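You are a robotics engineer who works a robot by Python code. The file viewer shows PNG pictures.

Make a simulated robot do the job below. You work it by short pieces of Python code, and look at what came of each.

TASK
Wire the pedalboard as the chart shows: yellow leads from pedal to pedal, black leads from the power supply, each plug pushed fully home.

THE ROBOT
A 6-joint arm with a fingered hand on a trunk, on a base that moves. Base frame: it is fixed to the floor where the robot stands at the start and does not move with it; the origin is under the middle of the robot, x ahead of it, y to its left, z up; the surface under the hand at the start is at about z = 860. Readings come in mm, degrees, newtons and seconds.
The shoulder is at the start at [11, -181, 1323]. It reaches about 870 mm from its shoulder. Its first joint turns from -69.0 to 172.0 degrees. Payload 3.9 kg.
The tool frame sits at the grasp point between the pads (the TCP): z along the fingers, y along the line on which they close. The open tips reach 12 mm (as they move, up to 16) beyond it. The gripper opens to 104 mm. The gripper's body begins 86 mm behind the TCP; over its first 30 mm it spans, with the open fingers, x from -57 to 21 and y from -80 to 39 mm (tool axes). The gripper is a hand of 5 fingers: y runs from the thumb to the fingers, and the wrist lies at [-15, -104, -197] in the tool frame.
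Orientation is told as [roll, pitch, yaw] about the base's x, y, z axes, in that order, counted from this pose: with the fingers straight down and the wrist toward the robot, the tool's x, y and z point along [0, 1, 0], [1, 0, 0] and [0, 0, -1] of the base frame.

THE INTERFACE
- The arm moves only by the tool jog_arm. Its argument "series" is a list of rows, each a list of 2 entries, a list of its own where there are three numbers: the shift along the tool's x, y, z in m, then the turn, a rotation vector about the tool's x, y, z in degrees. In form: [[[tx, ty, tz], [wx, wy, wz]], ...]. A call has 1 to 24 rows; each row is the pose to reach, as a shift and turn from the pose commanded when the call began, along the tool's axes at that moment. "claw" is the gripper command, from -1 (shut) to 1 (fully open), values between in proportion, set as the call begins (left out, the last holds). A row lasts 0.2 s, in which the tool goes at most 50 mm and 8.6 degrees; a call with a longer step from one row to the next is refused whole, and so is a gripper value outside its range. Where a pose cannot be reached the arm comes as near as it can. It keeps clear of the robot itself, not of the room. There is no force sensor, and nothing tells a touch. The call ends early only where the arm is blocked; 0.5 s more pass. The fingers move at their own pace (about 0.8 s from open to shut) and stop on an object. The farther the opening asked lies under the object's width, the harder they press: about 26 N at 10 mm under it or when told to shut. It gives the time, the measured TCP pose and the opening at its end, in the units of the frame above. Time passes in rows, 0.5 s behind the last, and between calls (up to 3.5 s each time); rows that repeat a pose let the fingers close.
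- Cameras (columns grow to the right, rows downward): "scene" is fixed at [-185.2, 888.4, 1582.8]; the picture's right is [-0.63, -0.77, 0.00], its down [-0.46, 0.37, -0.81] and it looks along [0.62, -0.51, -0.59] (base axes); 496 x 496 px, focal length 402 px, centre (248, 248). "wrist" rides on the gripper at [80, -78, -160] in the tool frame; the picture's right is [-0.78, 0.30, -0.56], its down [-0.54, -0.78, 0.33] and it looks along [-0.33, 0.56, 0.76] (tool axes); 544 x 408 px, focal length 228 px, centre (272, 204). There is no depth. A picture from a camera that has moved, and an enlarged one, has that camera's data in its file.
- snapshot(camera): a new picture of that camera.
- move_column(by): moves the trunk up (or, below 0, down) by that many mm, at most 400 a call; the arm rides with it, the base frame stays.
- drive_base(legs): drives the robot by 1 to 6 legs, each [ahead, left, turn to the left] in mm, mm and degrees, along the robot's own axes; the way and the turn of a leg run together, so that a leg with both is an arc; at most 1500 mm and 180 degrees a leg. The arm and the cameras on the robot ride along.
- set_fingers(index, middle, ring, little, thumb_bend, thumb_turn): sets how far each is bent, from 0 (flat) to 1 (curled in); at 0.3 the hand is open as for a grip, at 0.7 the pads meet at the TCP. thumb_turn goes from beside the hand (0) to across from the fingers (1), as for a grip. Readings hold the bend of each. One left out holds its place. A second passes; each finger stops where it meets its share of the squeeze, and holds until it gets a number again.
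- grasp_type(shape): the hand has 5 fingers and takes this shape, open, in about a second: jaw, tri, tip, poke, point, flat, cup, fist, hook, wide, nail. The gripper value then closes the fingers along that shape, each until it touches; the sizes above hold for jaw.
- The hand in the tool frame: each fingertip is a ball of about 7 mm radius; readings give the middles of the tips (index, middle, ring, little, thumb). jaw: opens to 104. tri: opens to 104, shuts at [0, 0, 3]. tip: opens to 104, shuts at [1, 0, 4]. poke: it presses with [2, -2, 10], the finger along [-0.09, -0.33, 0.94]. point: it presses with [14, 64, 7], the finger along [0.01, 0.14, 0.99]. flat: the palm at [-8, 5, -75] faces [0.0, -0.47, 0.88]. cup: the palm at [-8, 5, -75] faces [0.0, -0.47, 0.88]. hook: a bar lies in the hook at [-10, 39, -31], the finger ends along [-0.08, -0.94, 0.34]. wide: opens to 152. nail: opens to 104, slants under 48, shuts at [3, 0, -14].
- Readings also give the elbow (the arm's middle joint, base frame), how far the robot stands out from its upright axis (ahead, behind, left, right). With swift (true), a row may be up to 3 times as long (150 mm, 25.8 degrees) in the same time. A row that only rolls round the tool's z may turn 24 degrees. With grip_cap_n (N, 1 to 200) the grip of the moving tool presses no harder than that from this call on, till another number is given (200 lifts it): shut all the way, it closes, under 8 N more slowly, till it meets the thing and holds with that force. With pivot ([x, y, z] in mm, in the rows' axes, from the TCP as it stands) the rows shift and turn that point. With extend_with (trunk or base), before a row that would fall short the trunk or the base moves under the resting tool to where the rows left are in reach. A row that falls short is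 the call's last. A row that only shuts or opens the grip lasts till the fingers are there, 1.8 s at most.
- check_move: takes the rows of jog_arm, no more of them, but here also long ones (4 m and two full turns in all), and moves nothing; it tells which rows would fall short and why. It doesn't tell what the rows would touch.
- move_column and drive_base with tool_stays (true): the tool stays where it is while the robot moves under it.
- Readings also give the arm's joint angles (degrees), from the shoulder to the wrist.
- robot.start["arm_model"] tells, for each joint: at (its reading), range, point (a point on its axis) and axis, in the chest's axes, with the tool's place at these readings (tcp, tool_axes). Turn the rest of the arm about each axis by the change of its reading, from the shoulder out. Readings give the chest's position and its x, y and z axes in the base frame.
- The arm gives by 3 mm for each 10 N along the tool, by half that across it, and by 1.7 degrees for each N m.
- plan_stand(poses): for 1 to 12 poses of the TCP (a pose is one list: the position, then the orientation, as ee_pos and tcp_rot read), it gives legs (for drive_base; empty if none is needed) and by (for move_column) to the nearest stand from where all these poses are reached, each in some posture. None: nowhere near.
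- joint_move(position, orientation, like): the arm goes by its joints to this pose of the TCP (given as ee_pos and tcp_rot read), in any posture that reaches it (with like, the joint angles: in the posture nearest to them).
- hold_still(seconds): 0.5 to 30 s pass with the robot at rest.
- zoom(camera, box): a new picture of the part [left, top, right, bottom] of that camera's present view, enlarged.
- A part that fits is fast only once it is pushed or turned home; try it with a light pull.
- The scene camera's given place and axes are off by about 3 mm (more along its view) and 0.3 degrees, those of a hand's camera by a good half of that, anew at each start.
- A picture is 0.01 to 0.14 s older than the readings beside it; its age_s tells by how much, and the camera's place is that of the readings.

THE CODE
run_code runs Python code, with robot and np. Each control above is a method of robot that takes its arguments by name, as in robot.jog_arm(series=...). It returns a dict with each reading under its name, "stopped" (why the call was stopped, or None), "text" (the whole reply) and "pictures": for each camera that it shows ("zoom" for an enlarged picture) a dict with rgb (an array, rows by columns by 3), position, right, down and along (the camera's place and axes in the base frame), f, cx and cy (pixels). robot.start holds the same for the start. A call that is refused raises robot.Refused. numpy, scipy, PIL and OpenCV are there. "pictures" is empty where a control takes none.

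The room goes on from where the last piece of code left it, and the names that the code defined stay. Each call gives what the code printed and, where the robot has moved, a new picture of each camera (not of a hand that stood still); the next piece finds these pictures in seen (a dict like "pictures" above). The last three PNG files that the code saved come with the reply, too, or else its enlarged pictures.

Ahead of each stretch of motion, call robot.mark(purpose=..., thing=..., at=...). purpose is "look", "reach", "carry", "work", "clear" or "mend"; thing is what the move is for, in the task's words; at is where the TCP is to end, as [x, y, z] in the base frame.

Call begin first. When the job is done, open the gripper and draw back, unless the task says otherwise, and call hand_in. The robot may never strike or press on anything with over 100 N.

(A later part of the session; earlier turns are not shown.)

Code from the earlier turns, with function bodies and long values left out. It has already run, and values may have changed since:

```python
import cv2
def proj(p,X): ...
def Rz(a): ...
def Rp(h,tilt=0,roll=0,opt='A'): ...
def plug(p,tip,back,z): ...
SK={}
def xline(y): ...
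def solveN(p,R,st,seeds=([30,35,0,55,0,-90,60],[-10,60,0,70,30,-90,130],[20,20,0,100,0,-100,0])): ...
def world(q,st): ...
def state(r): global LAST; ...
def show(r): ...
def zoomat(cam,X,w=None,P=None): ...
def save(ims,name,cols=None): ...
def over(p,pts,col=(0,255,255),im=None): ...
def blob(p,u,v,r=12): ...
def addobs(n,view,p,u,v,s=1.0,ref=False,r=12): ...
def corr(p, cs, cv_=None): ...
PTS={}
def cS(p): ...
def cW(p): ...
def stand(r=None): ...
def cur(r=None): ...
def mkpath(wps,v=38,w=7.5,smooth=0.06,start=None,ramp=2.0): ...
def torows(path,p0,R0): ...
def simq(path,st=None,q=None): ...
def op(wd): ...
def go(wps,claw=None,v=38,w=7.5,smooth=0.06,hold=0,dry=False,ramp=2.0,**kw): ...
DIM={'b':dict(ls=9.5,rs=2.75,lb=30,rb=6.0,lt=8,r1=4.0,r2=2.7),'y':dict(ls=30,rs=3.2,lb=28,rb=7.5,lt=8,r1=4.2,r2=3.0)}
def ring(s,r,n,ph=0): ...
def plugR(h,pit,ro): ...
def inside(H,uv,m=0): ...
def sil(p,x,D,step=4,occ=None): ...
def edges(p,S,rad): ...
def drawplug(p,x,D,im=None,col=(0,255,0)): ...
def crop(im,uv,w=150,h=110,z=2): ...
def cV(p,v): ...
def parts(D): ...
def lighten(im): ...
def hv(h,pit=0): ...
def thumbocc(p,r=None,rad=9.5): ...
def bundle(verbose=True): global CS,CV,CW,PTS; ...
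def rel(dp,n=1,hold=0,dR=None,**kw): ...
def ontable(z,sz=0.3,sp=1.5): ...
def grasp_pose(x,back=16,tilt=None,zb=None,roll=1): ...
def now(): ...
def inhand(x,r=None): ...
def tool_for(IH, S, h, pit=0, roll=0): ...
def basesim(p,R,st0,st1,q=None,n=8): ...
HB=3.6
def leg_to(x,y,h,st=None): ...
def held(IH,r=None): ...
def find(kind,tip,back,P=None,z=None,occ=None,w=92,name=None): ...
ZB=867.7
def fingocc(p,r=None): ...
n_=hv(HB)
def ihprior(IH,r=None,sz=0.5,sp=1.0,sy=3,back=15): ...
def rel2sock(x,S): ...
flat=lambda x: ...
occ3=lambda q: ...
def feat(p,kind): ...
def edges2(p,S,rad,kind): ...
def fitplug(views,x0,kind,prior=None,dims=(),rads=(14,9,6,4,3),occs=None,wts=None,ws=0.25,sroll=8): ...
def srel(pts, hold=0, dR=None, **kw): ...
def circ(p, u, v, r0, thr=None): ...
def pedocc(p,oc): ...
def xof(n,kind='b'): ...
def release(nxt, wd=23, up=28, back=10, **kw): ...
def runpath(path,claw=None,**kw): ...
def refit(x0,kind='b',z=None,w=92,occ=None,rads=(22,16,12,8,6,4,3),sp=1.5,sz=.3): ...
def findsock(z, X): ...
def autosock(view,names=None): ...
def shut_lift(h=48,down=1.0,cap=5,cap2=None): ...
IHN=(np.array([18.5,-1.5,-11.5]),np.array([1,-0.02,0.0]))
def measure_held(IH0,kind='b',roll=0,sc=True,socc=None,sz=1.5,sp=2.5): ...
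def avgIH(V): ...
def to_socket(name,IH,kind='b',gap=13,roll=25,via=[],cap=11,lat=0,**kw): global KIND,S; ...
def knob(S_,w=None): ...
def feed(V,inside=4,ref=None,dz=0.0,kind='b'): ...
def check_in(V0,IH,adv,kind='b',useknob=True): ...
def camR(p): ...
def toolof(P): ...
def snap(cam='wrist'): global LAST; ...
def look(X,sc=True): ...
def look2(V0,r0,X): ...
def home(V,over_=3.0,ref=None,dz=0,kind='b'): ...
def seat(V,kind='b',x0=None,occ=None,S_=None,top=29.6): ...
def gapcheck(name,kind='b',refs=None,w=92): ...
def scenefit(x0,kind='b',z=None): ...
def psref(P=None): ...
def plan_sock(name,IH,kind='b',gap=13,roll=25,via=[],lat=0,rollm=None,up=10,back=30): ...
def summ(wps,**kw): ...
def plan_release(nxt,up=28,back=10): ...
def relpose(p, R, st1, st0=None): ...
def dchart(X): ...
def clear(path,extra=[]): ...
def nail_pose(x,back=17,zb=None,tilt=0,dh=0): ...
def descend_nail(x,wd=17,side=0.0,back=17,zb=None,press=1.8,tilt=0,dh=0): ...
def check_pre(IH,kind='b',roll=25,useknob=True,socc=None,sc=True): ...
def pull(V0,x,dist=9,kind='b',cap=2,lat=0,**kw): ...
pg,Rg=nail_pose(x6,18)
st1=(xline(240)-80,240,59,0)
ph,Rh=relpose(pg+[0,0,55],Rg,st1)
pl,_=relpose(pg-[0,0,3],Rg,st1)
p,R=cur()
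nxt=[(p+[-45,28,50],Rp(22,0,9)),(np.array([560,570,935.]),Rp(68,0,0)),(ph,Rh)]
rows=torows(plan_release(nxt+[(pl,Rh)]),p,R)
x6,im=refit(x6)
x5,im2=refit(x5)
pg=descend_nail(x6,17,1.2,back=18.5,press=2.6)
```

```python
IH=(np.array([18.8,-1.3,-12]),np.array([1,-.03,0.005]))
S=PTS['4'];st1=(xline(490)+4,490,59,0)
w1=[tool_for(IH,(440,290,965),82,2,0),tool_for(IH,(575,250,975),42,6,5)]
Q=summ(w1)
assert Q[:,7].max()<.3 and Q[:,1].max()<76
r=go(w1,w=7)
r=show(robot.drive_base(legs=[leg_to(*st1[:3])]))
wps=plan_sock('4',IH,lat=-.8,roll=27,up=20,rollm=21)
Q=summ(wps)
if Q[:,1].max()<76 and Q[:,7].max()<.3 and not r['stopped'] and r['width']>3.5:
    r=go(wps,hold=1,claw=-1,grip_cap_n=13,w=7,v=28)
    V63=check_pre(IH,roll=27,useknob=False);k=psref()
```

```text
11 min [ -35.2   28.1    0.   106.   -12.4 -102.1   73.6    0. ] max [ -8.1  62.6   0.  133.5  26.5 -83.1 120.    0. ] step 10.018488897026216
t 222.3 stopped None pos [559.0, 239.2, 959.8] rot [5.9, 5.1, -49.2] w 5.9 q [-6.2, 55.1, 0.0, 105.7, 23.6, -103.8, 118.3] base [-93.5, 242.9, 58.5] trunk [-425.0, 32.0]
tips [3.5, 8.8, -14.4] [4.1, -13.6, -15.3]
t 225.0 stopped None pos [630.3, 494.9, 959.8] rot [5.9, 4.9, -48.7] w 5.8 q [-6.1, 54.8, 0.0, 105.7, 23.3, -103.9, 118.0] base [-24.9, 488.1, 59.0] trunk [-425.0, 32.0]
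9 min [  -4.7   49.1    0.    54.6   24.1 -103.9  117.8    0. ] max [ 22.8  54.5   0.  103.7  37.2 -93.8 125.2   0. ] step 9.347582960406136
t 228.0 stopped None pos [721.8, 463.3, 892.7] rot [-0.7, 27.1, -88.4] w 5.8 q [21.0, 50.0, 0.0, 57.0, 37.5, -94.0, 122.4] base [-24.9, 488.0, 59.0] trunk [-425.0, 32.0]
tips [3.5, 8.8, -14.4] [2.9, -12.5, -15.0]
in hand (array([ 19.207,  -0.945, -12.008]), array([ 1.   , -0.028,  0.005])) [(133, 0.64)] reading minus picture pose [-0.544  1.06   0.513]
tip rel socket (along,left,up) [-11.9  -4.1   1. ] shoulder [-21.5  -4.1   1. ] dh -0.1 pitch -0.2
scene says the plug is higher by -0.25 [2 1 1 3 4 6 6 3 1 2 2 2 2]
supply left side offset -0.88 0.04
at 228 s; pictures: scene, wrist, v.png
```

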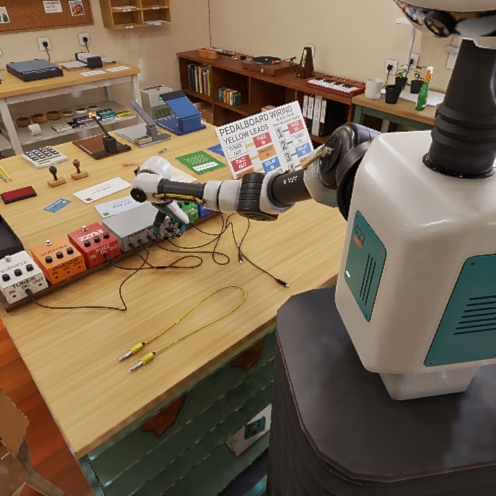

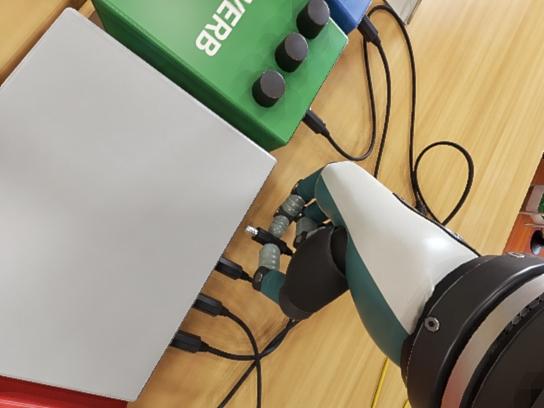

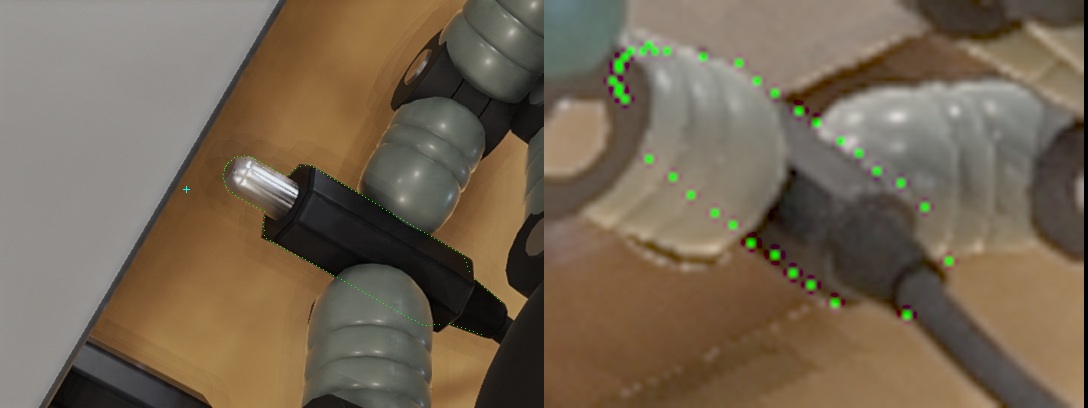

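```python
def feed(V,inside=4,ref=None,dz=0.0,kind='b',drift=.6):
    ref=V.get('k',np.zeros(3)) if ref is None else ref
    x=V['x'];dh=-(x[3]-HB);dp=x[4];tip=x[:3]+hv(x[3],x[4])*DIM[kind]['ls'];Rq=Rz(HB)
    dR=np.array([0,dp,dh]);arm=Rq.T@(tip-cur()[0]);t=V['t']+np.cross(np.radians(dR),arm)
    a=ref[0]-t[0];l=ref[1]-t[1];u=-t[2]+dz
    steps=[a*.2,a*.45,a*.68,a*.86,a+.3]+list(np.linspace(a+.3,a+inside,max(2,int(inside/2.2)+1))[1:])
    pts=[(s,l*min(1,(i+1)/2)+drift*np.clip((s-a-1)/3,0,1),u*min(1,(i+1)/2)) for i,s in enumerate(steps)]
    return srel(pts,hold=1,dR=dR)
def check_in(V0,IH=None,adv=0,kind='b',useknob=True):
    V=look2(V0,None,S);w=cW(V['a']);s=cS(V['s'])
    IH1=inhand(V0['x'],V0['r']);xg=held(IH1);xg[5]=V0['x'][5]
    x,D,sd,e=fitplug([w],xg,kind,occs=[pedocc(w,fingocc(w))],prior=ihprior(IH1,sz=.15,sp=.4),rads=(16,12,8,6,4,3),sroll=5)
    with np.printoptions(precision=3): print('shift in hand',inhand(x)[0]-inhand(x)[1]*20-(IH1[0]-IH1[1]*20),'dir',inhand(x)[1]-IH1[1],e,'reading minus picture pose',Rz(HB).T@(np.array(LAST['ee_read'])-LAST['ee_pos']))
    V['t'],V['sh']=rel2sock(x,S);V['x']=x
    ideal=np.r_[S+n_*V['sh'][0],HB,0,x[5]]
    ims=[drawplug(w,x,D),lighten(crop(over(s,[PTS[k] for k in SK],im=drawplug(s,ideal,D,col=(255,0,255))),proj(s,x[:3]-n_*15),45,34,6))]
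    if useknob: V['k'],im=knob(S)
    save(ims,'v.png');return V
robot.mark(purpose='work',thing='black plug into supply socket 4',at=[744,465,891])
r=feed(V63,4.2,ref=[1.2,-1.4],dz=.2)
V64=check_in(V63,useknob=False);k=psref()
```

```text
asked [17.3  3.3 -0.9] moved [14.9  3.9 -1.8] turn [-0.  -0.1  0.1] w 5.8 [3.5, 8.8, -14.4] [2.9, -12.5, -15.0] None
shift in hand [-1.587  0.133 -0.004] dir [0.    0.027 0.   ] [(43, 0.67)] reading minus picture pose [-0.559 -0.218  0.723]
tip rel socket (along,left,up) [ 1.9 -0.8 -1.9] shoulder [-7.7 -0.5 -1.8] dh -1.4 pitch -0.8
supply left side offset -0.5 0.03
at 230 s; pictures: scene, wrist, v.png
```

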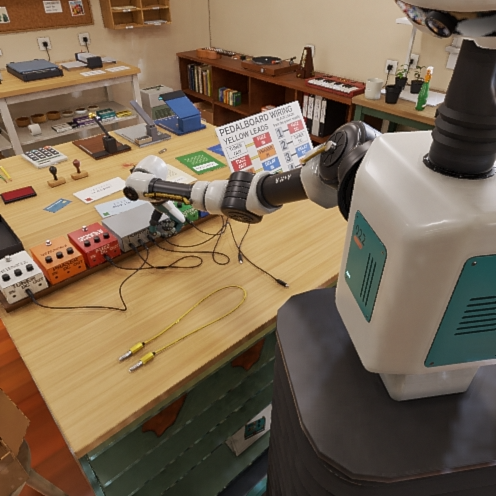

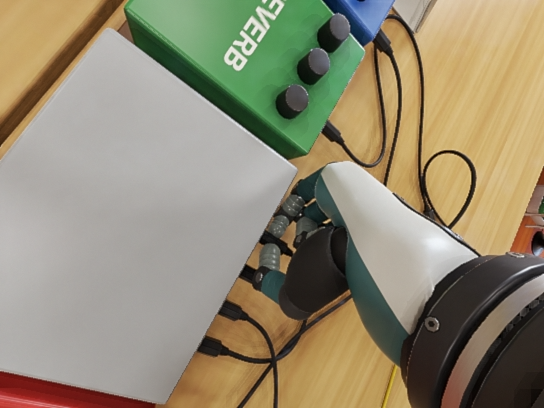

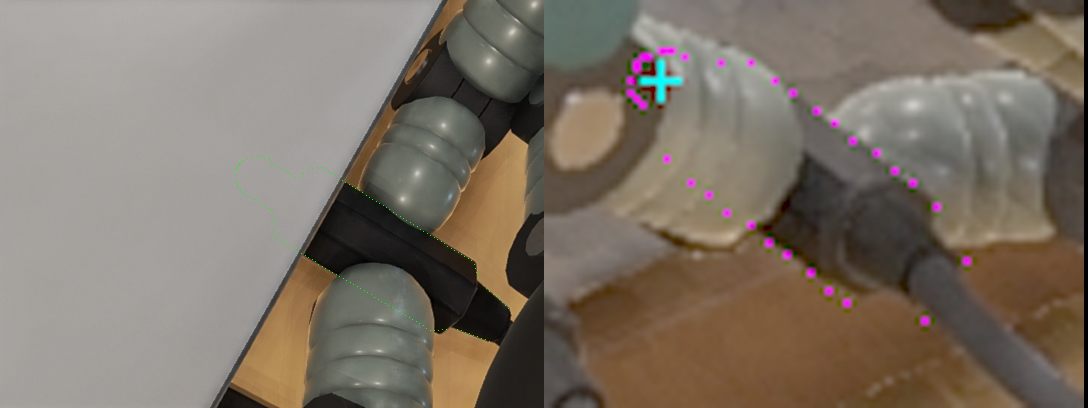

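```python
def push(dist,lat=0.,up=0.,drift=.8,cap=16,step=2.2):
    n=int(np.ceil(dist/step));return srel([(dist*(i+1)/n,lat*min(1,(i+1)/2)+drift*(i+1)/n,up*min(1,(i+1)/2)) for i in range(n)],hold=1,claw=-1,grip_cap_n=cap)
def seatview(V0,kind='b',x0=None):
    V=look2(V0,None,S);x,im=seat(V,kind,x0=np.r_[S+[0,-.8,0],HB,0,10] if x0 is None else x0);s=cS(V['s'])
    im2=lighten(crop(over(s,[PTS[k] for k in SK],im=drawplug(s,np.r_[S+n_*.5,HB,0,10],DIM[kind],col=(255,0,255))),proj(s,S-n_*15),45,34,6))
    return V,x,[im,im2]
r=push(9.8,lat=-.4,up=.3)
V65,x,ims=seatview(V63);save(ims,'v.png')
```

```text
asked [9.8 0.4 0.3] moved [ 7.1 -0.7 -0.2] turn [-0.   0.2 -0.2] w 5.5 [4.7, 9.0, -12.4] [2.2, -10.9, -14.5] None
shoulder [ 1.5 -1.3  0. ] dh -1.6 edge at 1.0 shoulder-edge 0.54 [(34, 0.29)] in hand [ 18.2  -0.6 -14.1]
at 231 s; pictures: scene, wrist, v.png
```

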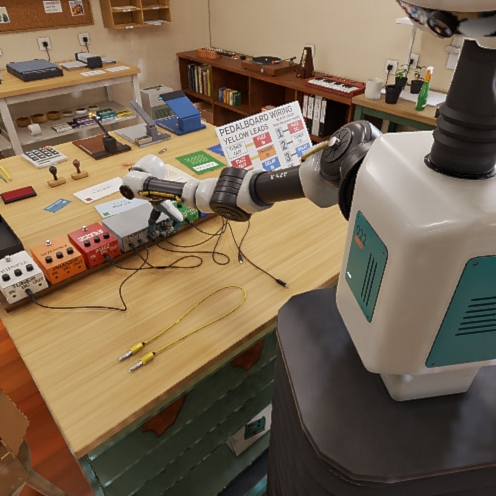

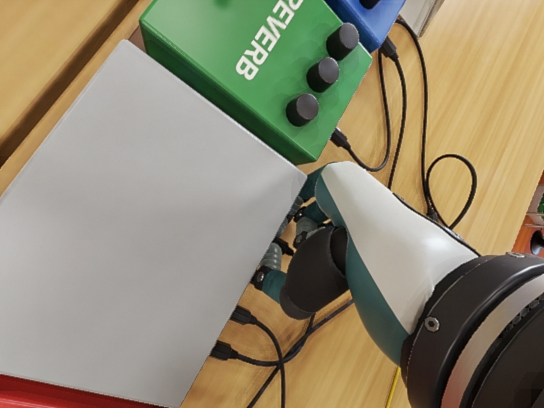

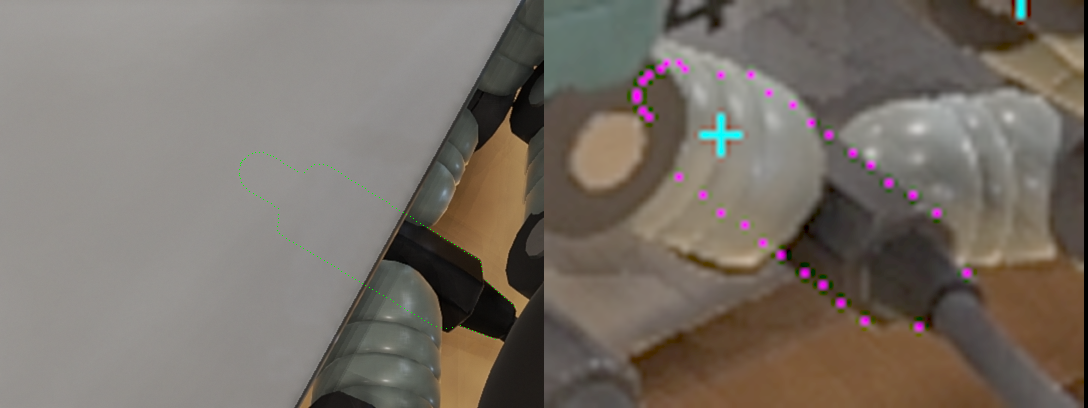

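```python
V66,x,im2=pull(V63,x,9.5,lat=-1)
zc=zoomat('scene',(240,255),125)
save([im2,zc],'v.png')
```

```text
asked [-9.5 -1.   0. ] moved [-5.5  0.3  2.6] turn [ 0.  -0.4  0.3] w 7.0 [3.0, 10.7, -14.8] [4.4, -12.6, -15.2] None
shoulder [-1.2 -1.   0. ] dh -5.3 edge at -0.85 shoulder-edge -0.34 [(32, 0.45)] in hand [ 21.6   0.6 -11.6]
at 233 s; pictures: scene, wrist, v.png
```

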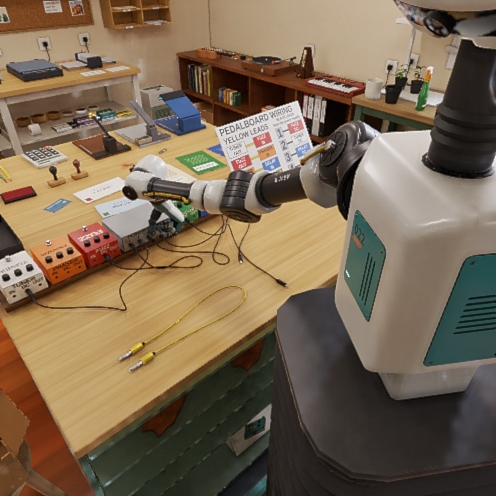

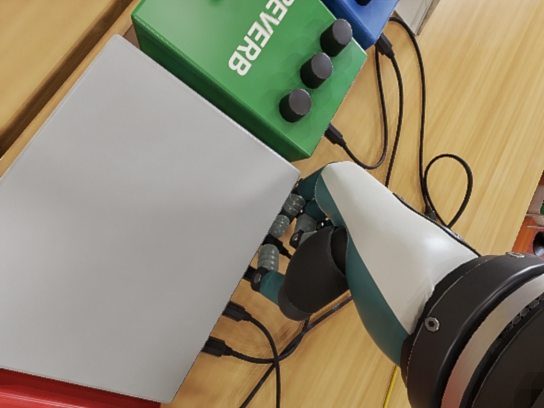

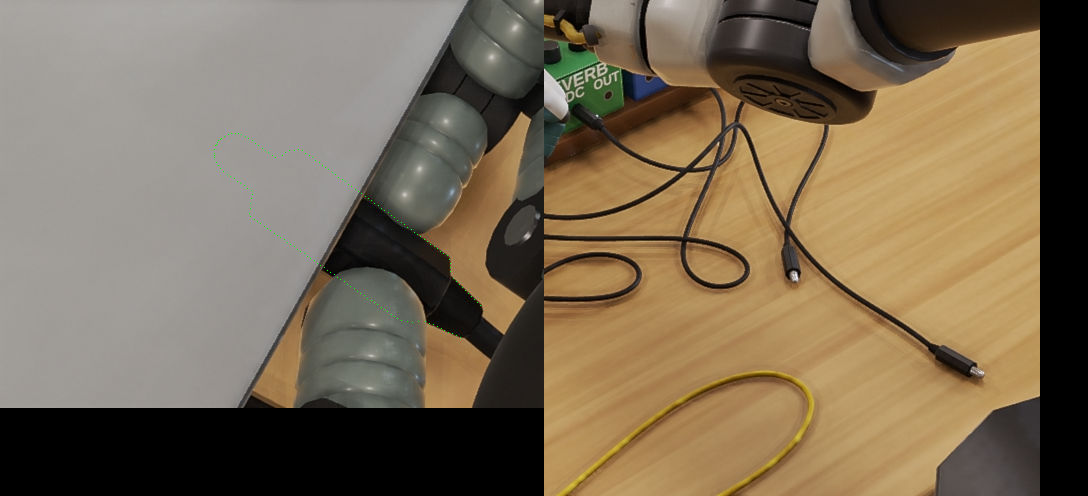

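```python
a,b,h,l=plug(cS(zc),(984-544,376),(931-544,346),ZB);print(a,b,h,l)
x5,im=scenefit(np.r_[a-hv(h)*9.6,h,0,0]);x5[3]%=360
pg,Rg=nail_pose(x5,18.5)
seeds=([10,20,0,100,20,-70,-50],[30,35,0,55,0,-90,-60],[-10,40,0,110,50,-40,-60])
p,R=cur()
for back in (0,60):
  for YB in (50,120,190,260,330,400):
    st1=(xline(YB)+4-back,YB,59,0);q=solveN(pg,Rg,st1,seeds)
    if q is None: print(back,YB,None);continue
    ph,Rh=relpose(pg+[0,0,50],Rg,st1);pl,_=relpose(pg-[0,0,3],Rg,st1)
    nxt=[(p+[-45,28,50],Rp(22,0,9)),((p+ph)/2+[0,30,50],Rp(100,0,0)),(ph,Rh),(pl,Rh)]
    print(back,YB,q,robot.check_move(series=torows(plan_release(nxt),p,R))['text'].split('\n')[0][:120])
```

```text
[363.6 298.  867.7] [408.6 304.6 867.7] -171.59471133847646 45.41744874947301
scene fit [ 373.2  305.8  867.7 -181.8    0.3   -5.5] [  0.1   6.4  -0.  -10.2] [(66, 1.13)]
0 50 [ -1.6   6.7   0.  111.4  23.3 -76.2 -25.7] every row is in reach
0 120 [-13.7  19.5   0.  120.3  31.8 -69.9 -19.7] every row is in reach
0 190 [-29.6  37.9   0.  126.1  38.4 -53.8  -9.9] would fall short: row 4 (row 4: the arm can't take that pose from this posture; short by 142.0 mm and 60.0 degrees; anot
0 260 [-54.8  64.6   0.  125.5  23.9 -22.4  19.8] would fall short: row 3, 4, 5 (row 3: the arm can't take that pose from this posture; short by 28.0 mm and 17.0 degrees;
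0 330 None
0 400 None
60 50 [  3.3  16.2   0.  103.9  32.6 -73.  -25.2] every row is in reach
60 120 [ -9.2  29.5   0.  112.6  41.6 -65.3 -19.6] every row is in reach
60 190 [-25.8  48.    0.  118.1  49.4 -47.8 -11.6] would fall short: row 4 (row 4: the arm can't take that pose from this posture; short by 124.0 mm and 61.0 degrees; anot
60 260 [-57.   77.7   0.  115.3  21.8  -9.   32.6] would fall short: row 3, 4, 5 (row 3: the arm can't take that pose from this posture; short by 18.0 mm and 14.0 degrees;
60 330 None
60 400 None
at 233 s; pictures: scene, wrist, 616_zoom.png
```

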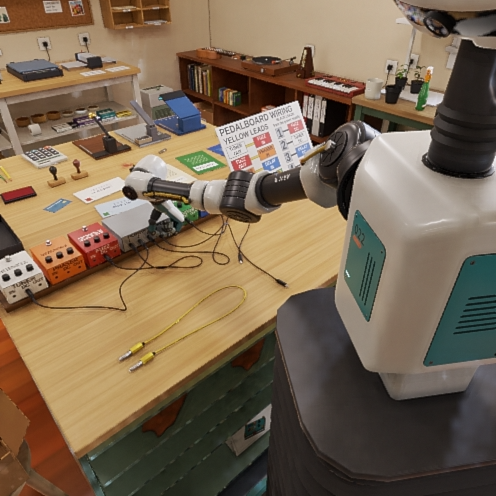

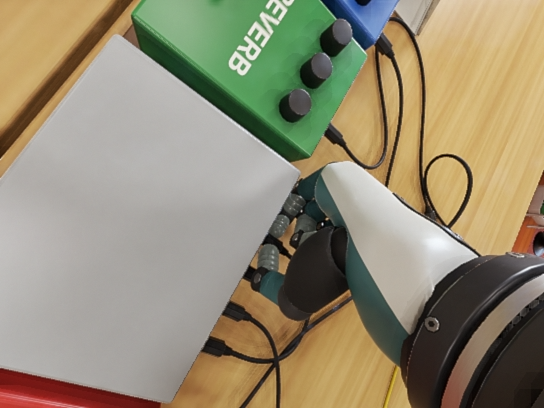

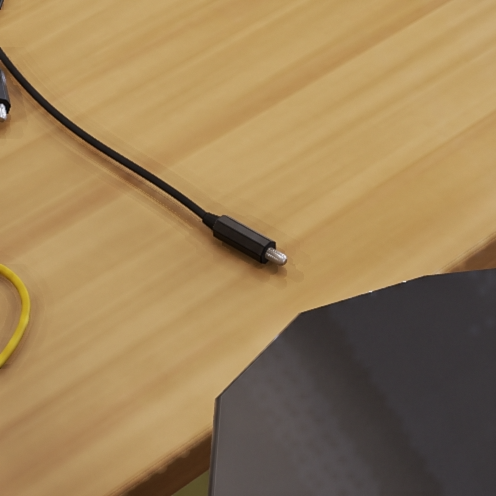

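```python
x5=np.r_[374,301,ZB,185,0,0];pg,Rg=nail_pose(x5,18.5)
st1=(xline(110)-6,110,59,0);ph,Rh=relpose(pg+[0,0,50],Rg,st1)
p,R=cur();nxt=[(p+[-45,28,50],Rp(22,0,9)),((p+ph)/2+[0,30,50],Rp(100,0,0)),(ph,Rh)]
Q=summ(plan_release(nxt))
robot.mark(purpose='clear',thing='black plug in supply socket 4',at=ph.tolist())
r=release(nxt,wd=22,w=8)
robot.mark(purpose='reach',thing='black lead plug',at=pg.tolist())
r=show(robot.drive_base(legs=[leg_to(*st1[:3])]))
snap();snap('scene');x5,im=refit(x5,rads=(36,26,18,12,8,6,4,3))
save([im,zoomat('scene',(215,245),110)],'v.png')
```

```text
30 min [ -14.    27.5    0.    45.5    5.4 -106.7  -18.8    0. ] max [ 30.6  49.1   0.  125.4  41.3 -69.2 117.7   0. ] step 8.76571743247576
t 240.7 stopped None pos [380.5, 678.7, 904.4] rot [0.2, -0.2, 95.2] w 23.0 q [-10.0, 26.8, 0.0, 124.8, 40.7, -76.0, -19.3] base [-24.9, 488.0, 59.0] trunk [-425.0, 32.0]
t 244.0 stopped None pos [391.9, 299.4, 905.8] rot [0.0, 0.1, 95.0] w 23.0 q [-9.9, 26.8, 0.0, 124.9, 40.6, -76.0, -19.2] base [-11.4, 111.8, 59.1] trunk [-425.0, 32.0]
plug [373.3 297.3 867.9 188.4  -1.2   2.3] moved [-0.7 -3.7  0.2  3.4] [(158, 0.79)]
at 244 s; pictures: scene, wrist, v.png
```

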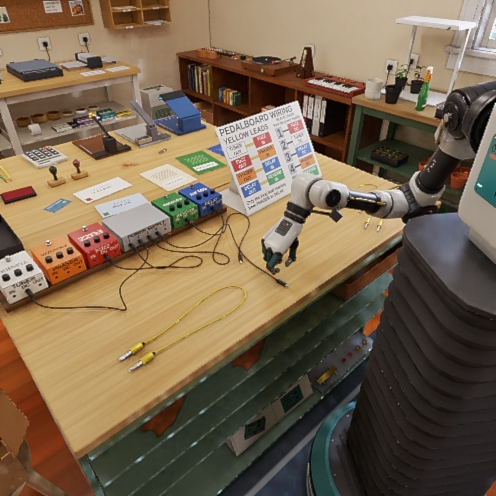

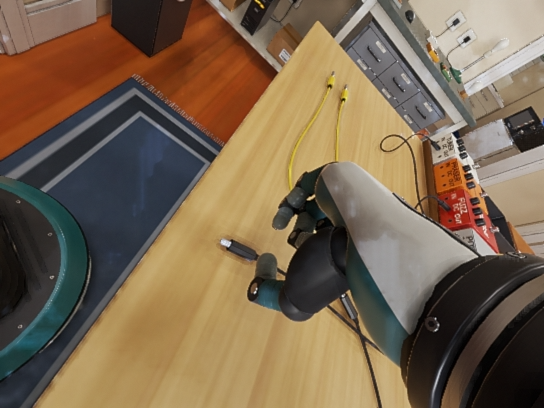

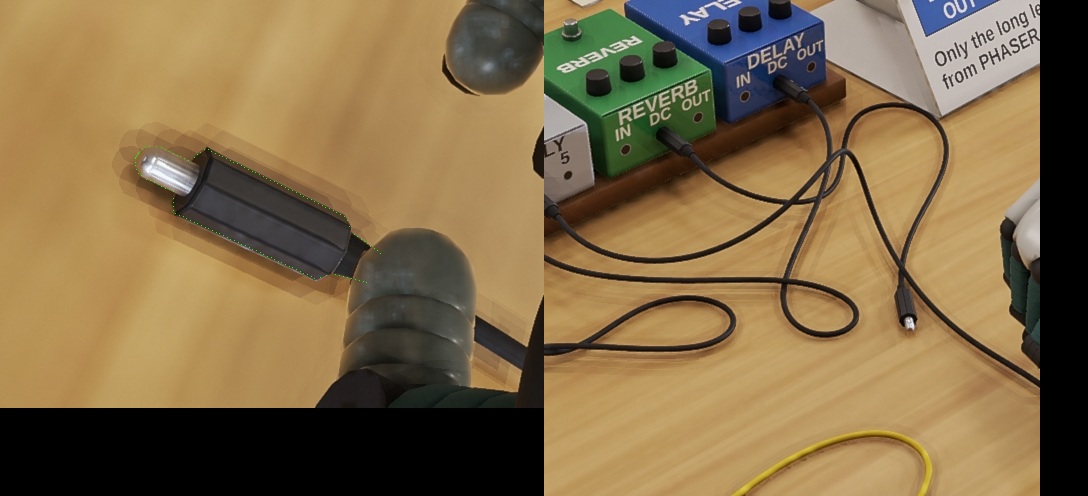

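```python
pg=descend_nail(x5,20,0.3,back=18.5,press=2.4)
shut_lift(down=.3,cap2=9)
robot.mark(purpose='carry',thing='black lead plug',at=[728,736,892])
V67=measure_held((np.array([20,-1.5,-12]),IHN[1]))
IH=(np.array([20,-1.5,-12]),np.array([1,-.03,0.005]))
S=PTS['PHASER DC'];st1=(xline(750)+4,750,59,0)
w1=[tool_for(IH,(480,300,965),135,0,0),tool_for(IH,(585,235,990),85,3,0),tool_for(IH,(645,150,985),45,7,5)]
Q=summ(w1)
```

```text
{'cam': 393, 'wrist': 284, 'mcp': 368, 'pip': 375, 'thumbIP': 320, 'thumb': 310, 'little': 319, 'back': 333, 'tips': 336}
t 245.7 stopped None pos [393.3, 301.2, 854.5] rot [-0.1, 0.2, 98.6] w 20.1 q [-9.6, 22.6, 0.0, 116.2, 40.9, -72.3, -30.1] base [-11.4, 111.8, 59.1] trunk [-425.0, 32.0]
tips [3.4, 16.9, -12.5] [1.8, -18.0, -15.1]
err [ 0.4 -1.2 -1.1]
t 247.2 stopped None pos [393.3, 301.0, 854.4] rot [-0.1, 0.2, 98.6] w 6.4 q [-9.7, 22.6, 0.0, 116.3, 40.9, -72.2, -30.1] base [-11.5, 111.8, 59.1] trunk [-425.0, 32.0]
tips [2.9, 9.1, -13.2] [2.4, -12.8, -15.4]
t 249.0 stopped None pos [393.3, 299.0, 901.6] rot [-0.1, 0.2, 98.6] w 5.3 q [-9.2, 27.7, 0.0, 123.5, 43.4, -76.3, -22.9] base [-11.5, 111.8, 59.1] trunk [-425.0, 32.0]
[3.4, 7.8, -13.2] [1.9, -12.3, -15.7]
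wrist only (array([ 19.831,  -2.465, -12.059]), array([ 0.999, -0.049,  0.001])) [(122, 1.05)]
both (array([ 19.585,  -2.259, -11.67 ]), array([ 0.999, -0.052, -0.004])) [(128, 1.3), (53, 0.24)]
23 min [ -11.6   29.8    0.   108.2    4.4 -105.8  -19.7    0. ] max [ -2.   52.8   0.  125.9  43.9 -72.1 116.    0. ] step 7.3912957395418735
at 249 s; pictures: scene, wrist, v.png
```

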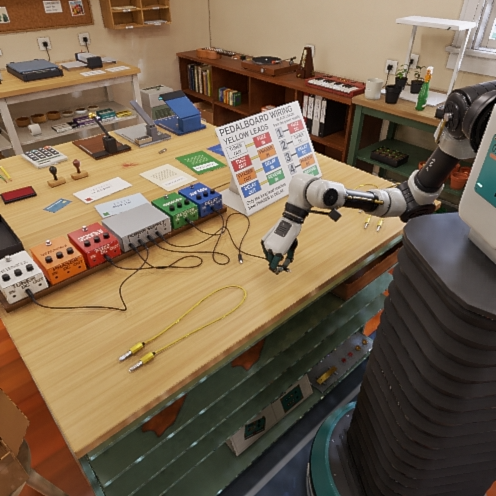

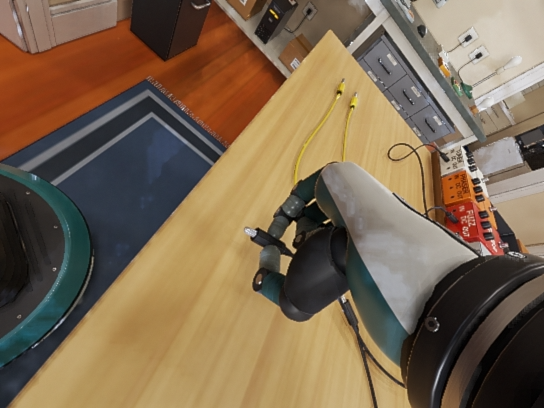

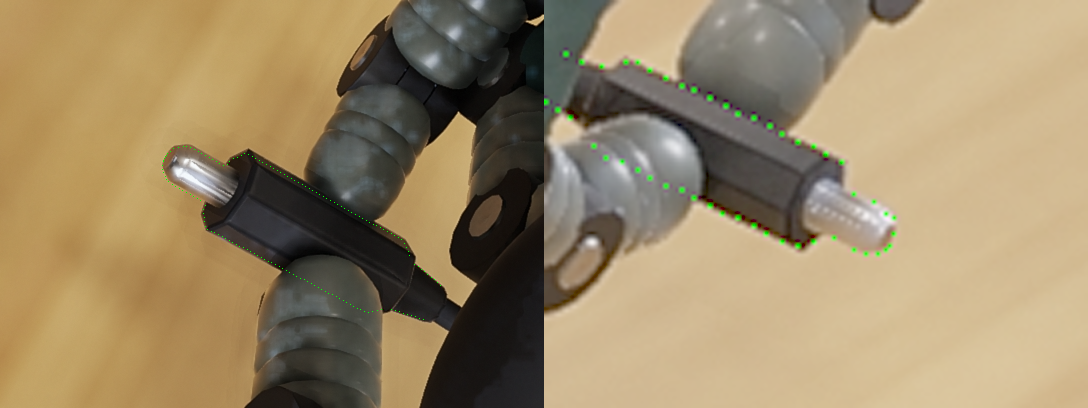

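```python
w1=[tool_for(IH,(480,290,965),135,0,0),tool_for(IH,(640,195,990),55,6,3)]
Q=summ(w1)
assert Q[:,7].max()<.3 and Q[:,1].max()<76
r=go(w1,w=8)
r=show(robot.drive_base(legs=[leg_to(*st1[:3])]))
wps=plan_sock('PHASER DC',IH,via=[tool_for(IH,(665,765,955),25,2,10)],lat=-.8,roll=25,up=16,rollm=20)
Q=summ(wps)
if Q[:,1].max()<76 and Q[:,7].max()<.3 and not r['stopped'] and r['width']>3.5:
    r=go(wps,hold=1,claw=-1,grip_cap_n=13,w=7,v=32)
    V68=check_pre(IH,roll=25)
```

```text
22 min [ -12.6   30.2    0.   104.7    5.3 -107.   -19.7    0. ] max [  5.1  40.8   0.  126.5  44.  -71.1  97.2   0. ] step 7.481042631231635
t 253.2 stopped None pos [629.0, 179.9, 975.1] rot [6.4, 3.0, -36.6] w 5.2 q [6.4, 38.8, 0.0, 103.8, 4.5, -107.0, 96.0] base [-11.5, 111.8, 59.1] trunk [-425.0, 32.0]
tips [3.4, 7.8, -13.2] [1.9, -12.3, -15.7]
t 257.4 stopped None pos [604.8, 816.4, 975.2] rot [6.4, 3.3, -36.6] w 5.0 q [6.4, 38.9, 0.0, 103.8, 4.7, -106.9, 96.1] base [-34.1, 747.2, 59.0] trunk [-425.0, 32.0]
11 min [   5.5   40.5    0.    57.4    7.1 -110.4   98.4    0. ] max [ 22.6  48.9   0.  104.1  33.9 -96.3 125.4   0. ] step 8.6079703325642
t 260.8 stopped None pos [704.1, 734.9, 890.1] rot [-0.4, 25.0, -88.4] w 4.8 q [23.0, 47.1, 0.0, 57.4, 32.5, -96.2, 123.5] base [-34.1, 747.1, 59.0] trunk [-425.0, 32.0]
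tips [3.4, 7.8, -13.2] [2.6, -12.5, -14.5]
in hand (array([ 20.653,  -2.372, -11.997]), array([ 0.999, -0.037,  0.006])) [(113, 1.34)] reading minus picture pose [ 0.202 -0.033 -0.449]
tip rel socket (along,left,up) [-11.9  -1.1   0.2] shoulder [-21.5  -1.2   0.2] dh 0.3 pitch 0.2
scene says the plug is higher by -2.5 [4 5 4 4 3 3 3 2 1 2 2 2 1]
knob offset (along,left) [ 1.2 -1.7] area mm2 203
at 261 s; pictures: scene, wrist, v.png
```

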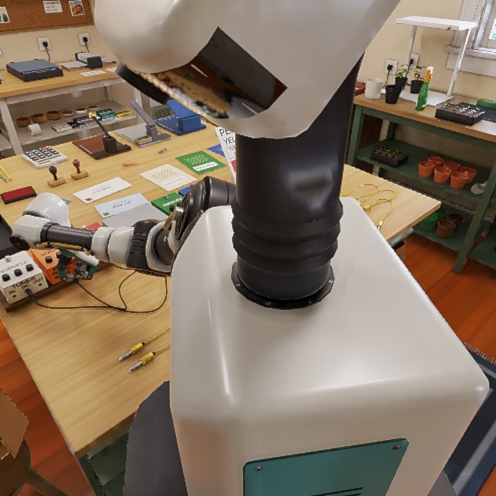

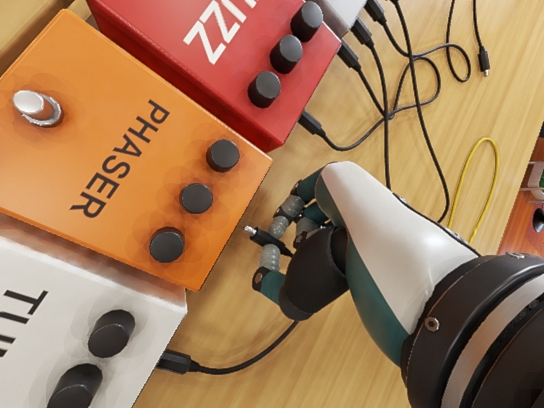

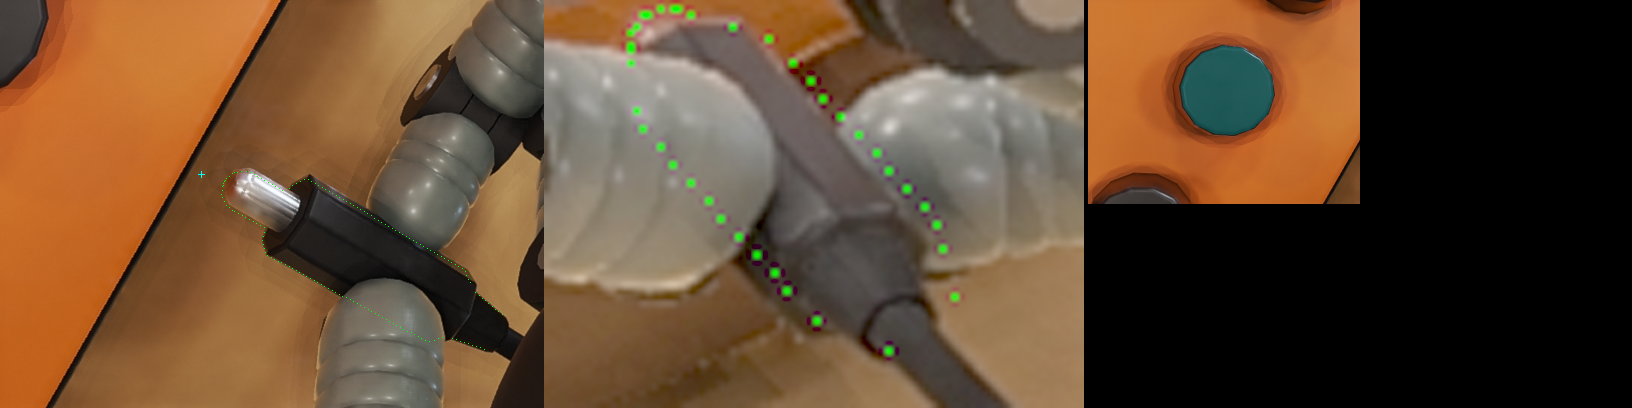

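```python
robot.mark(purpose='work',thing='black plug into PHASER DC',at=[727,735,891])
r=feed(V68,4.2,ref=[1.2,-1.6],dz=.4)
V69=check_in(V68)
```

```text
asked [17.3  0.3  0.3] moved [16.6  2.7  1.2] turn [ 0.2  0.  -0.1] w 3.6 [9.2, 7.2, -14.8] [-1.5, -11.2, -15.4] None
shift in hand [-2.859  0.876  0.001] dir [-0.065 -0.32   0.   ] [(28, 1.38)] reading minus picture pose [ 0.3   -0.757  0.161]
tip rel socket (along,left,up) [-0.  10.3  4.8] shoulder [-9.1  7.4  3.5] dh 17.4 pitch 7.8
knob offset (along,left) [ 0.2 -0.2] area mm2 194
at 263 s; pictures: scene, wrist, v.png
```

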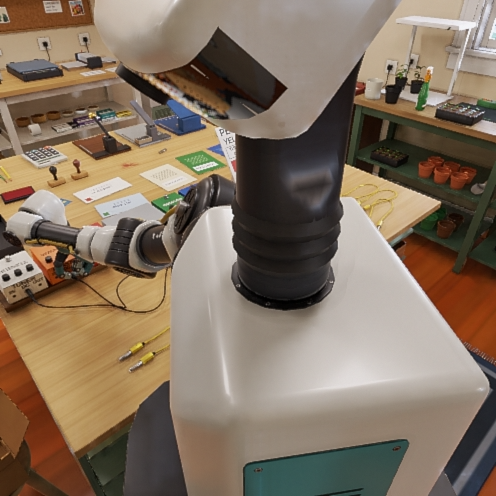

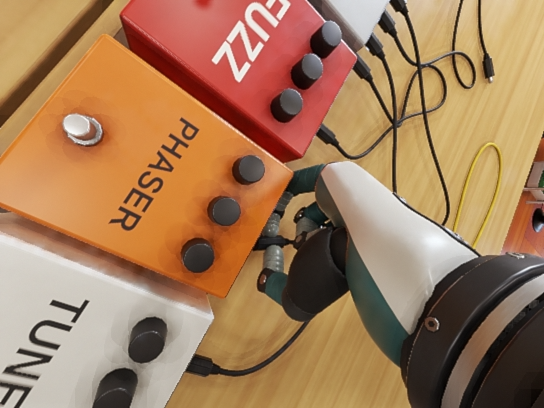

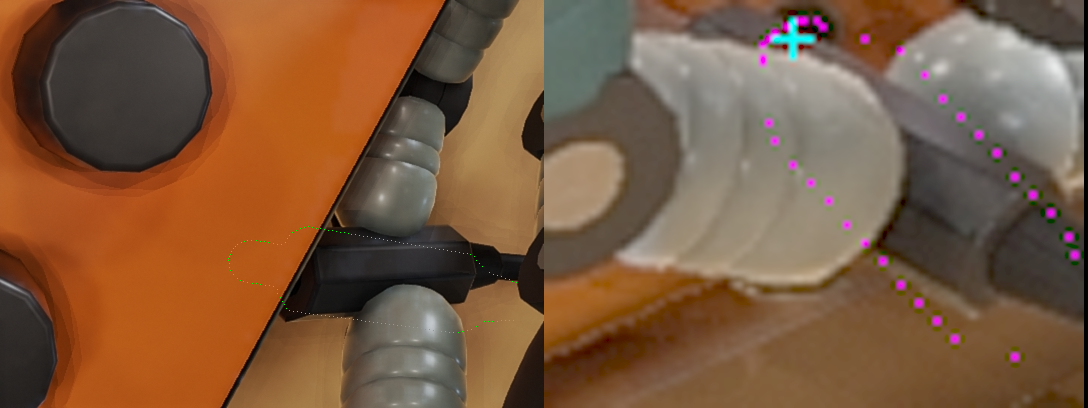

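```python
robot.mark(purpose='mend',thing='black plug into PHASER DC',at=[704,735,891])
r=srel([(-1.5,0,0),(-3.5,0,0),(-6,0,0),(-9,0,0),(-12,0,0),(-15,0,0),(-17,0,0)],hold=1,claw=-1,grip_cap_n=5)
V70=look2(V68,None,S-n_*25)
save([V70['a'],lighten(crop(V70['s']['rgb'],(proj(V70['s'],S-n_*30)),68,51,4))],'v.png')
```

```text
asked [-17   0   0] moved [-16.8  -0.6   0.6] turn [ 0.  -0.1 -0. ] w 4.3 [4.0, 8.2, -12.5] [4.1, -13.7, -13.8] None
at 265 s; pictures: scene, wrist, v.png
```

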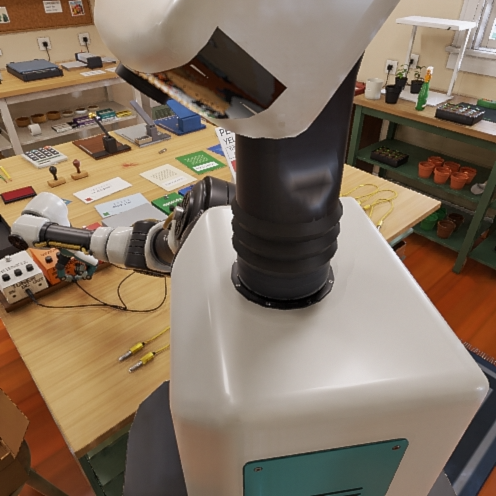

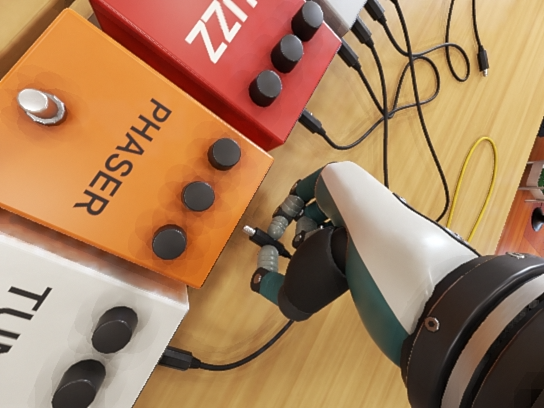

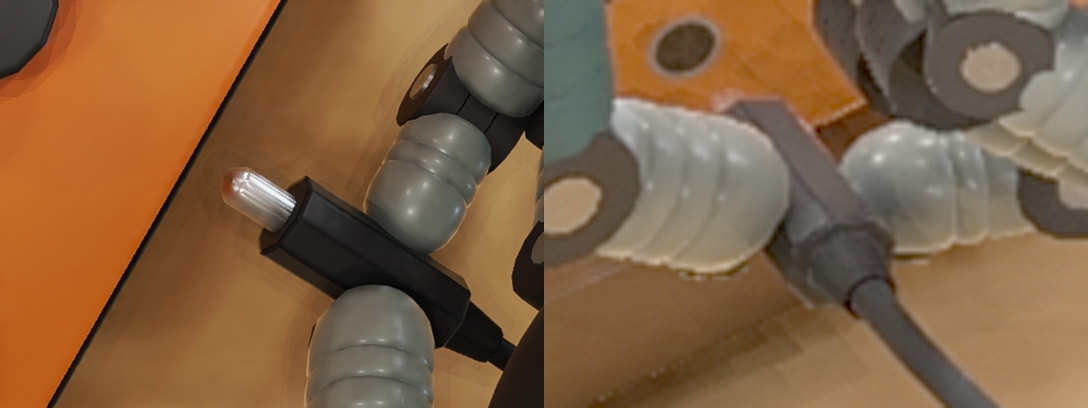

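```python
def shifted(p,d):
    q=dict(p);q['position']=np.array(p['position'])-Rz(HB)@np.array(d,float);return q
def stereo(V,IH,k,socc,kind='b',sref=None,roll=10,show=True):
    w=shifted(cW(V['a']),[k[0],k[1],0]);s=cS(V['s'])
    if sref:
        o=findsock_s(V['s'],PTS[sref])
        if o is not None:
            s=dict(s);u,v=proj(s,PTS[sref]);s['cx']+=o[0]-u;s['cy']+=o[1]-v;print('scene offset px',round(o[0]-u,1),round(o[1]-v,1))
    xg=held(IH,V['r']);xg[5]=roll;xg[:3]-=Rz(HB)@[k[0],k[1],0];oc=fingocc(cW(V['a']),V['r'])
    x,D,sd,e=fitplug([w],xg,kind,occs=[oc],prior=lambda x:[(x[2]-xg[2])/.2,(x[4]-xg[4])/.5],rads=(16,10,6,4),sroll=15)
    x,D,sd,e=fitplug([w,s],x,kind,occs=[oc,socc],wts=[.6,2.5],rads=(12,9,6,4,3),sroll=15)
    print(x,sd,e);t,sh=rel2sock(x,S)
    if show: save([lighten(drawplug(w,x,D)),lighten(crop(over(s,[PTS[k] for k in SK],im=drawplug(s,x,D)),proj(s,x[:3]-n_*12),54,41,5))],'v.png')
    return x,t,sh
def findsock_s(z,X):
    u,v=proj(cS(z),X);return blob(z,u,v,16)
k,im=knob(S)
c=proj(V70['s'],S-n_*30)
def scoord(U,Vv,c=c,w=68,h=51,z=4): return np.array([int(c[0])-w+(U-544)/z,int(c[1])-h+Vv/z])
poly=np.array([scoord(*p) for p in [(600,95),(700,100),(770,135),(795,180),(780,240),(730,280),(600,280)]],np.float32)
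socc=lambda q:cv2.pointPolygonTest(poly,(float(q[0]),float(q[1])),True)>-1
x,t,sh=stereo(V70,(np.array([21,-2,-11.5]),np.array([1,0.03,0.])),k,socc,sref='PHASER DC')
```

```text
knob offset (along,left) [ 1.9 -0.6] area mm2 204
scene offset px -0.1 -0.0
[724.  736.  903.5   1.1  -1.3  21.6] [0.2 0.1 0.3 0.3 1.5 5.1] [(115, 1.08), (22, 0.41)]
tip rel socket (along,left,up) [-12.4   1.8   1.2] shoulder [-22.    2.2   1.5] dh -2.5 pitch -1.3
at 265 s; pictures: v.png
```

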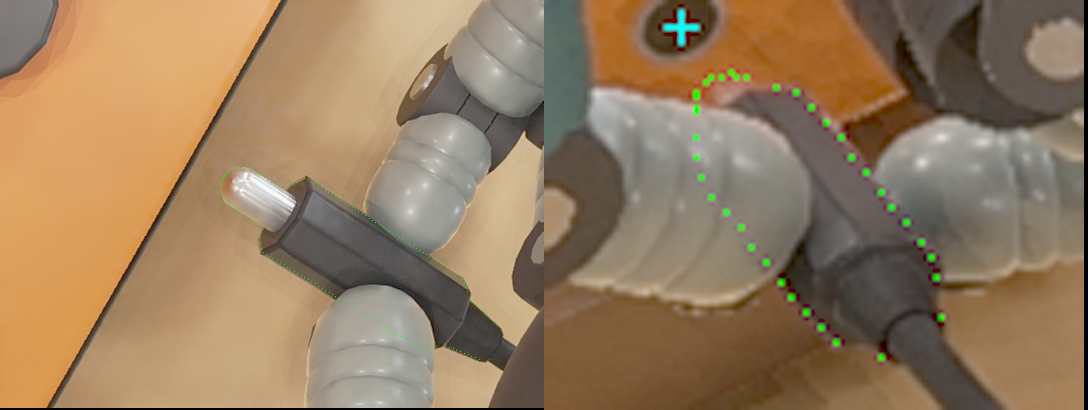

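```python
c2=proj(V68['s'],S-n_*30)
_=stereo(V68,IH,V68['k'],fingocc(cS(V68['s']),V68['r']),sref='PHASER DC',show=False)
V70['x']=x.copy();V70['x'][:3]+=Rz(HB)@[k[0],k[1],0];V70['t']=t
def feed2(x,t,inside=3.2,kind='b',drift=.3,**kw):
    # x,t: plug pose and tip offset against the true socket
    dh=-(x[3]-HB);dp=x[4];Rq=Rz(HB);tip=S+Rq@t
    dR=np.array([0,dp,dh]);arm=Rq.T@(tip-cur()[0]);t=t+np.cross(np.radians(dR),arm)
    a=-t[0];l=-t[1];u=-t[2]
    steps=[a*.15,a*.4,a*.65,a*.85,a+.3]+list(np.linspace(a+.3,a+inside,max(2,int(inside/2.2)+1))[1:])
    pts=[(s,l*min(1,(i+1)/2)+drift*np.clip((s-a-1)/3,0,1),u*min(1,(i+1)/2)) for i,s in enumerate(steps)]
    return srel(pts,hold=1,dR=dR,**kw)
robot.mark(purpose='work',thing='black plug into PHASER DC',at=[727,735,890])
r=feed2(x,t,3.6,claw=-1,grip_cap_n=7)
V71=check_in(V70)
```

```text
scene offset px -0.1 -0.2
[723.8 734.2 903.5   3.5  -0.4  18.3] [0.2 0.1 0.3 0.3 1.1 4.8] [(115, 1.17), (23, 0.7)]
tip rel socket (along,left,up) [-12.7   0.4   1.4] shoulder [-22.3   0.5   1.4] dh -0.1 pitch -0.4
asked [16.1 -2.8 -1.9] moved [14.4 -3.9 -2.6] turn [-0.1 -1.2  2.4] w 3.9 [4.0, 8.2, -12.5] [3.0, -13.1, -15.2] None
shift in hand [-2.241 -0.139  0.003] dir [ 0.    -0.023  0.   ] [(39, 0.77)] reading minus picture pose [-2.016  0.505 -0.489]
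tip rel socket (along,left,up) [ 3.5 -1.2  0.1] shoulder [-6.1 -1.4  0. ] dh 1.1 pitch 0.5
knob offset (along,left) [ 1.9 -1.6] area mm2 199
at 266 s; pictures: scene, wrist, v.png
```

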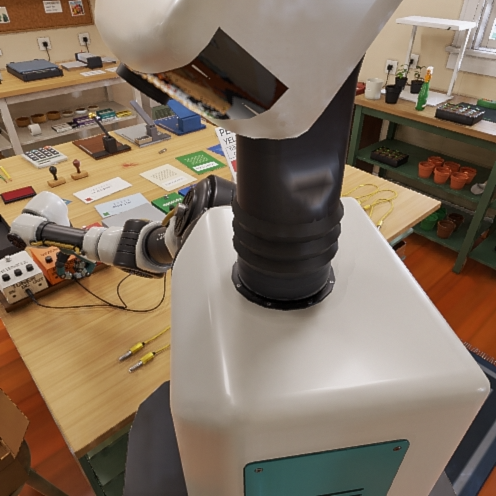

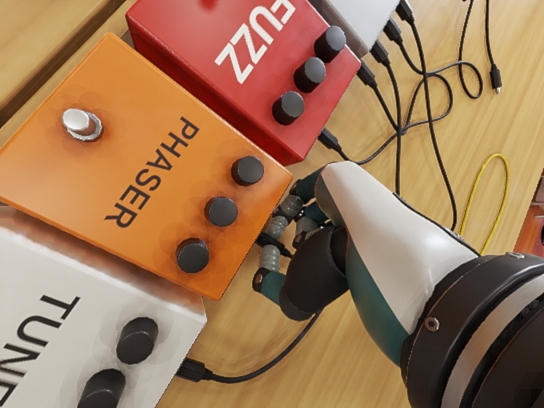

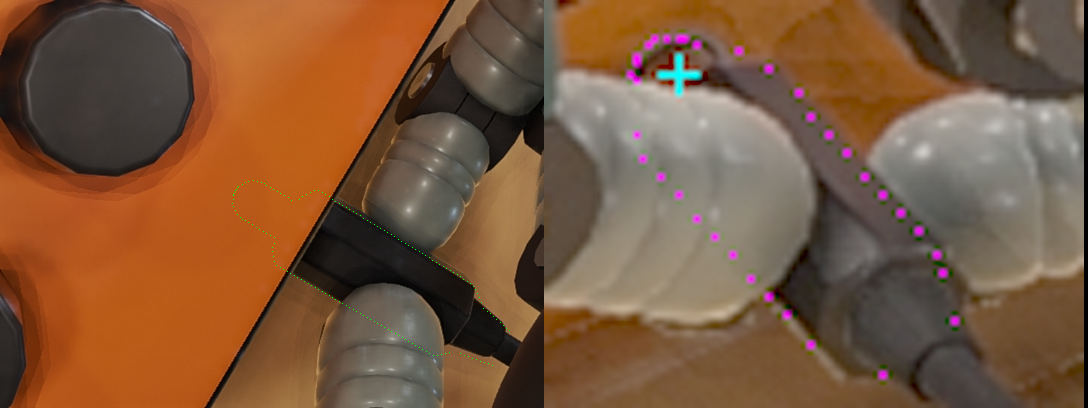

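```python
r=push(10.6,lat=0,up=0,drift=.9,cap=14)
V72,x,ims=seatview(V70);save(ims,'v.png')
```

```text
asked [10.6  0.9  0. ] moved [ 7.7 -0.1  0.3] turn [ 0.   0.2 -0.1] w 3.9 [4.0, 8.2, -12.5] [0.7, -11.9, -15.7] None
shoulder [ 0.1 -2.2 -0. ] dh 3.2 edge at 0.3 shoulder-edge -0.19 [(40, 0.17)] in hand [ 18.1  -2.6 -12.3]
at 268 s; pictures: scene, wrist, v.png
```

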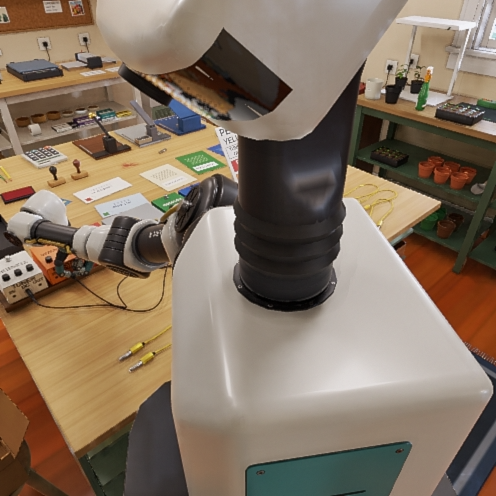

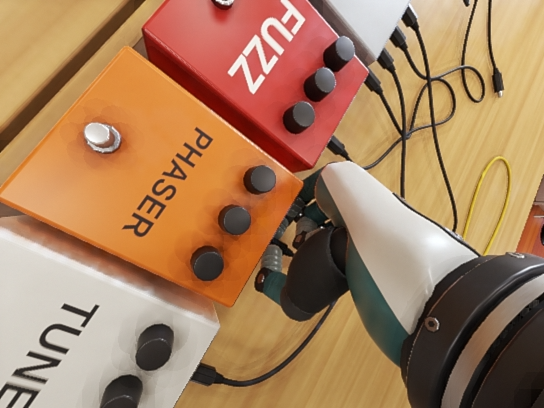

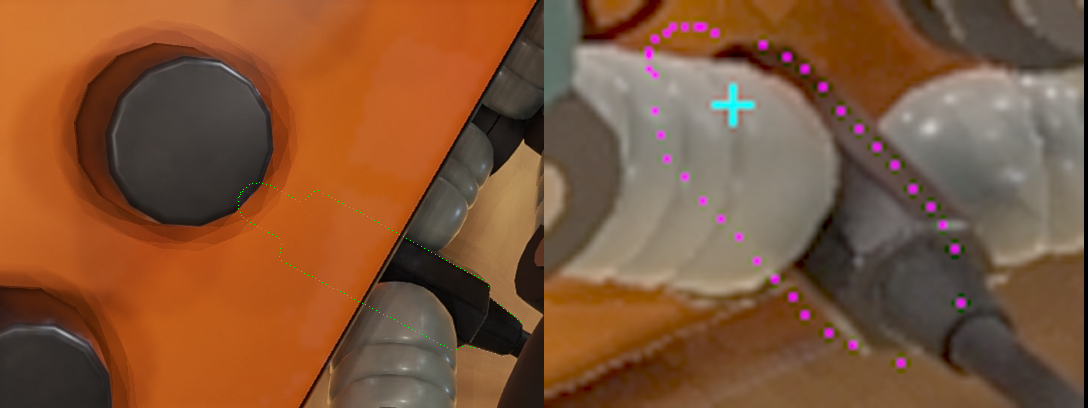

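```python
r=srel([(.4,.9,0),(1.2,1.6,0)],hold=1)
V73,x,ims=seatview(V70)
V74,x,im2=pull(V70,x,10,lat=-2.2)
save(ims+[im2],'v.png',3)
```

```text
asked [1.2 1.6 0. ] moved [-0.   1.7 -0.5] turn [-0.2 -0.1 -0.6] w 4.7 [8.0, 8.8, -13.2] [2.1, -12.1, -15.0] None
shoulder [ 2. -1. -0.] dh 1.7 edge at 1.6 shoulder-edge 0.38 [(44, 0.09)] in hand [ 19.6  -3.1 -13.2]
asked [-10.   -2.2   0. ] moved [-4.7  0.   1.9] turn [ 0.1 -0.1  0.8] w 4.6 [3.0, 8.2, -12.5] [3.9, -12.7, -15.0] None
shoulder [ 0.3 -0.8  0. ] dh -2.8 edge at 0.55 shoulder-edge -0.27 [(24, 0.11)] in hand [ 22.9  -1.1 -10.5]
at 270 s; pictures: scene, wrist, v.png
```

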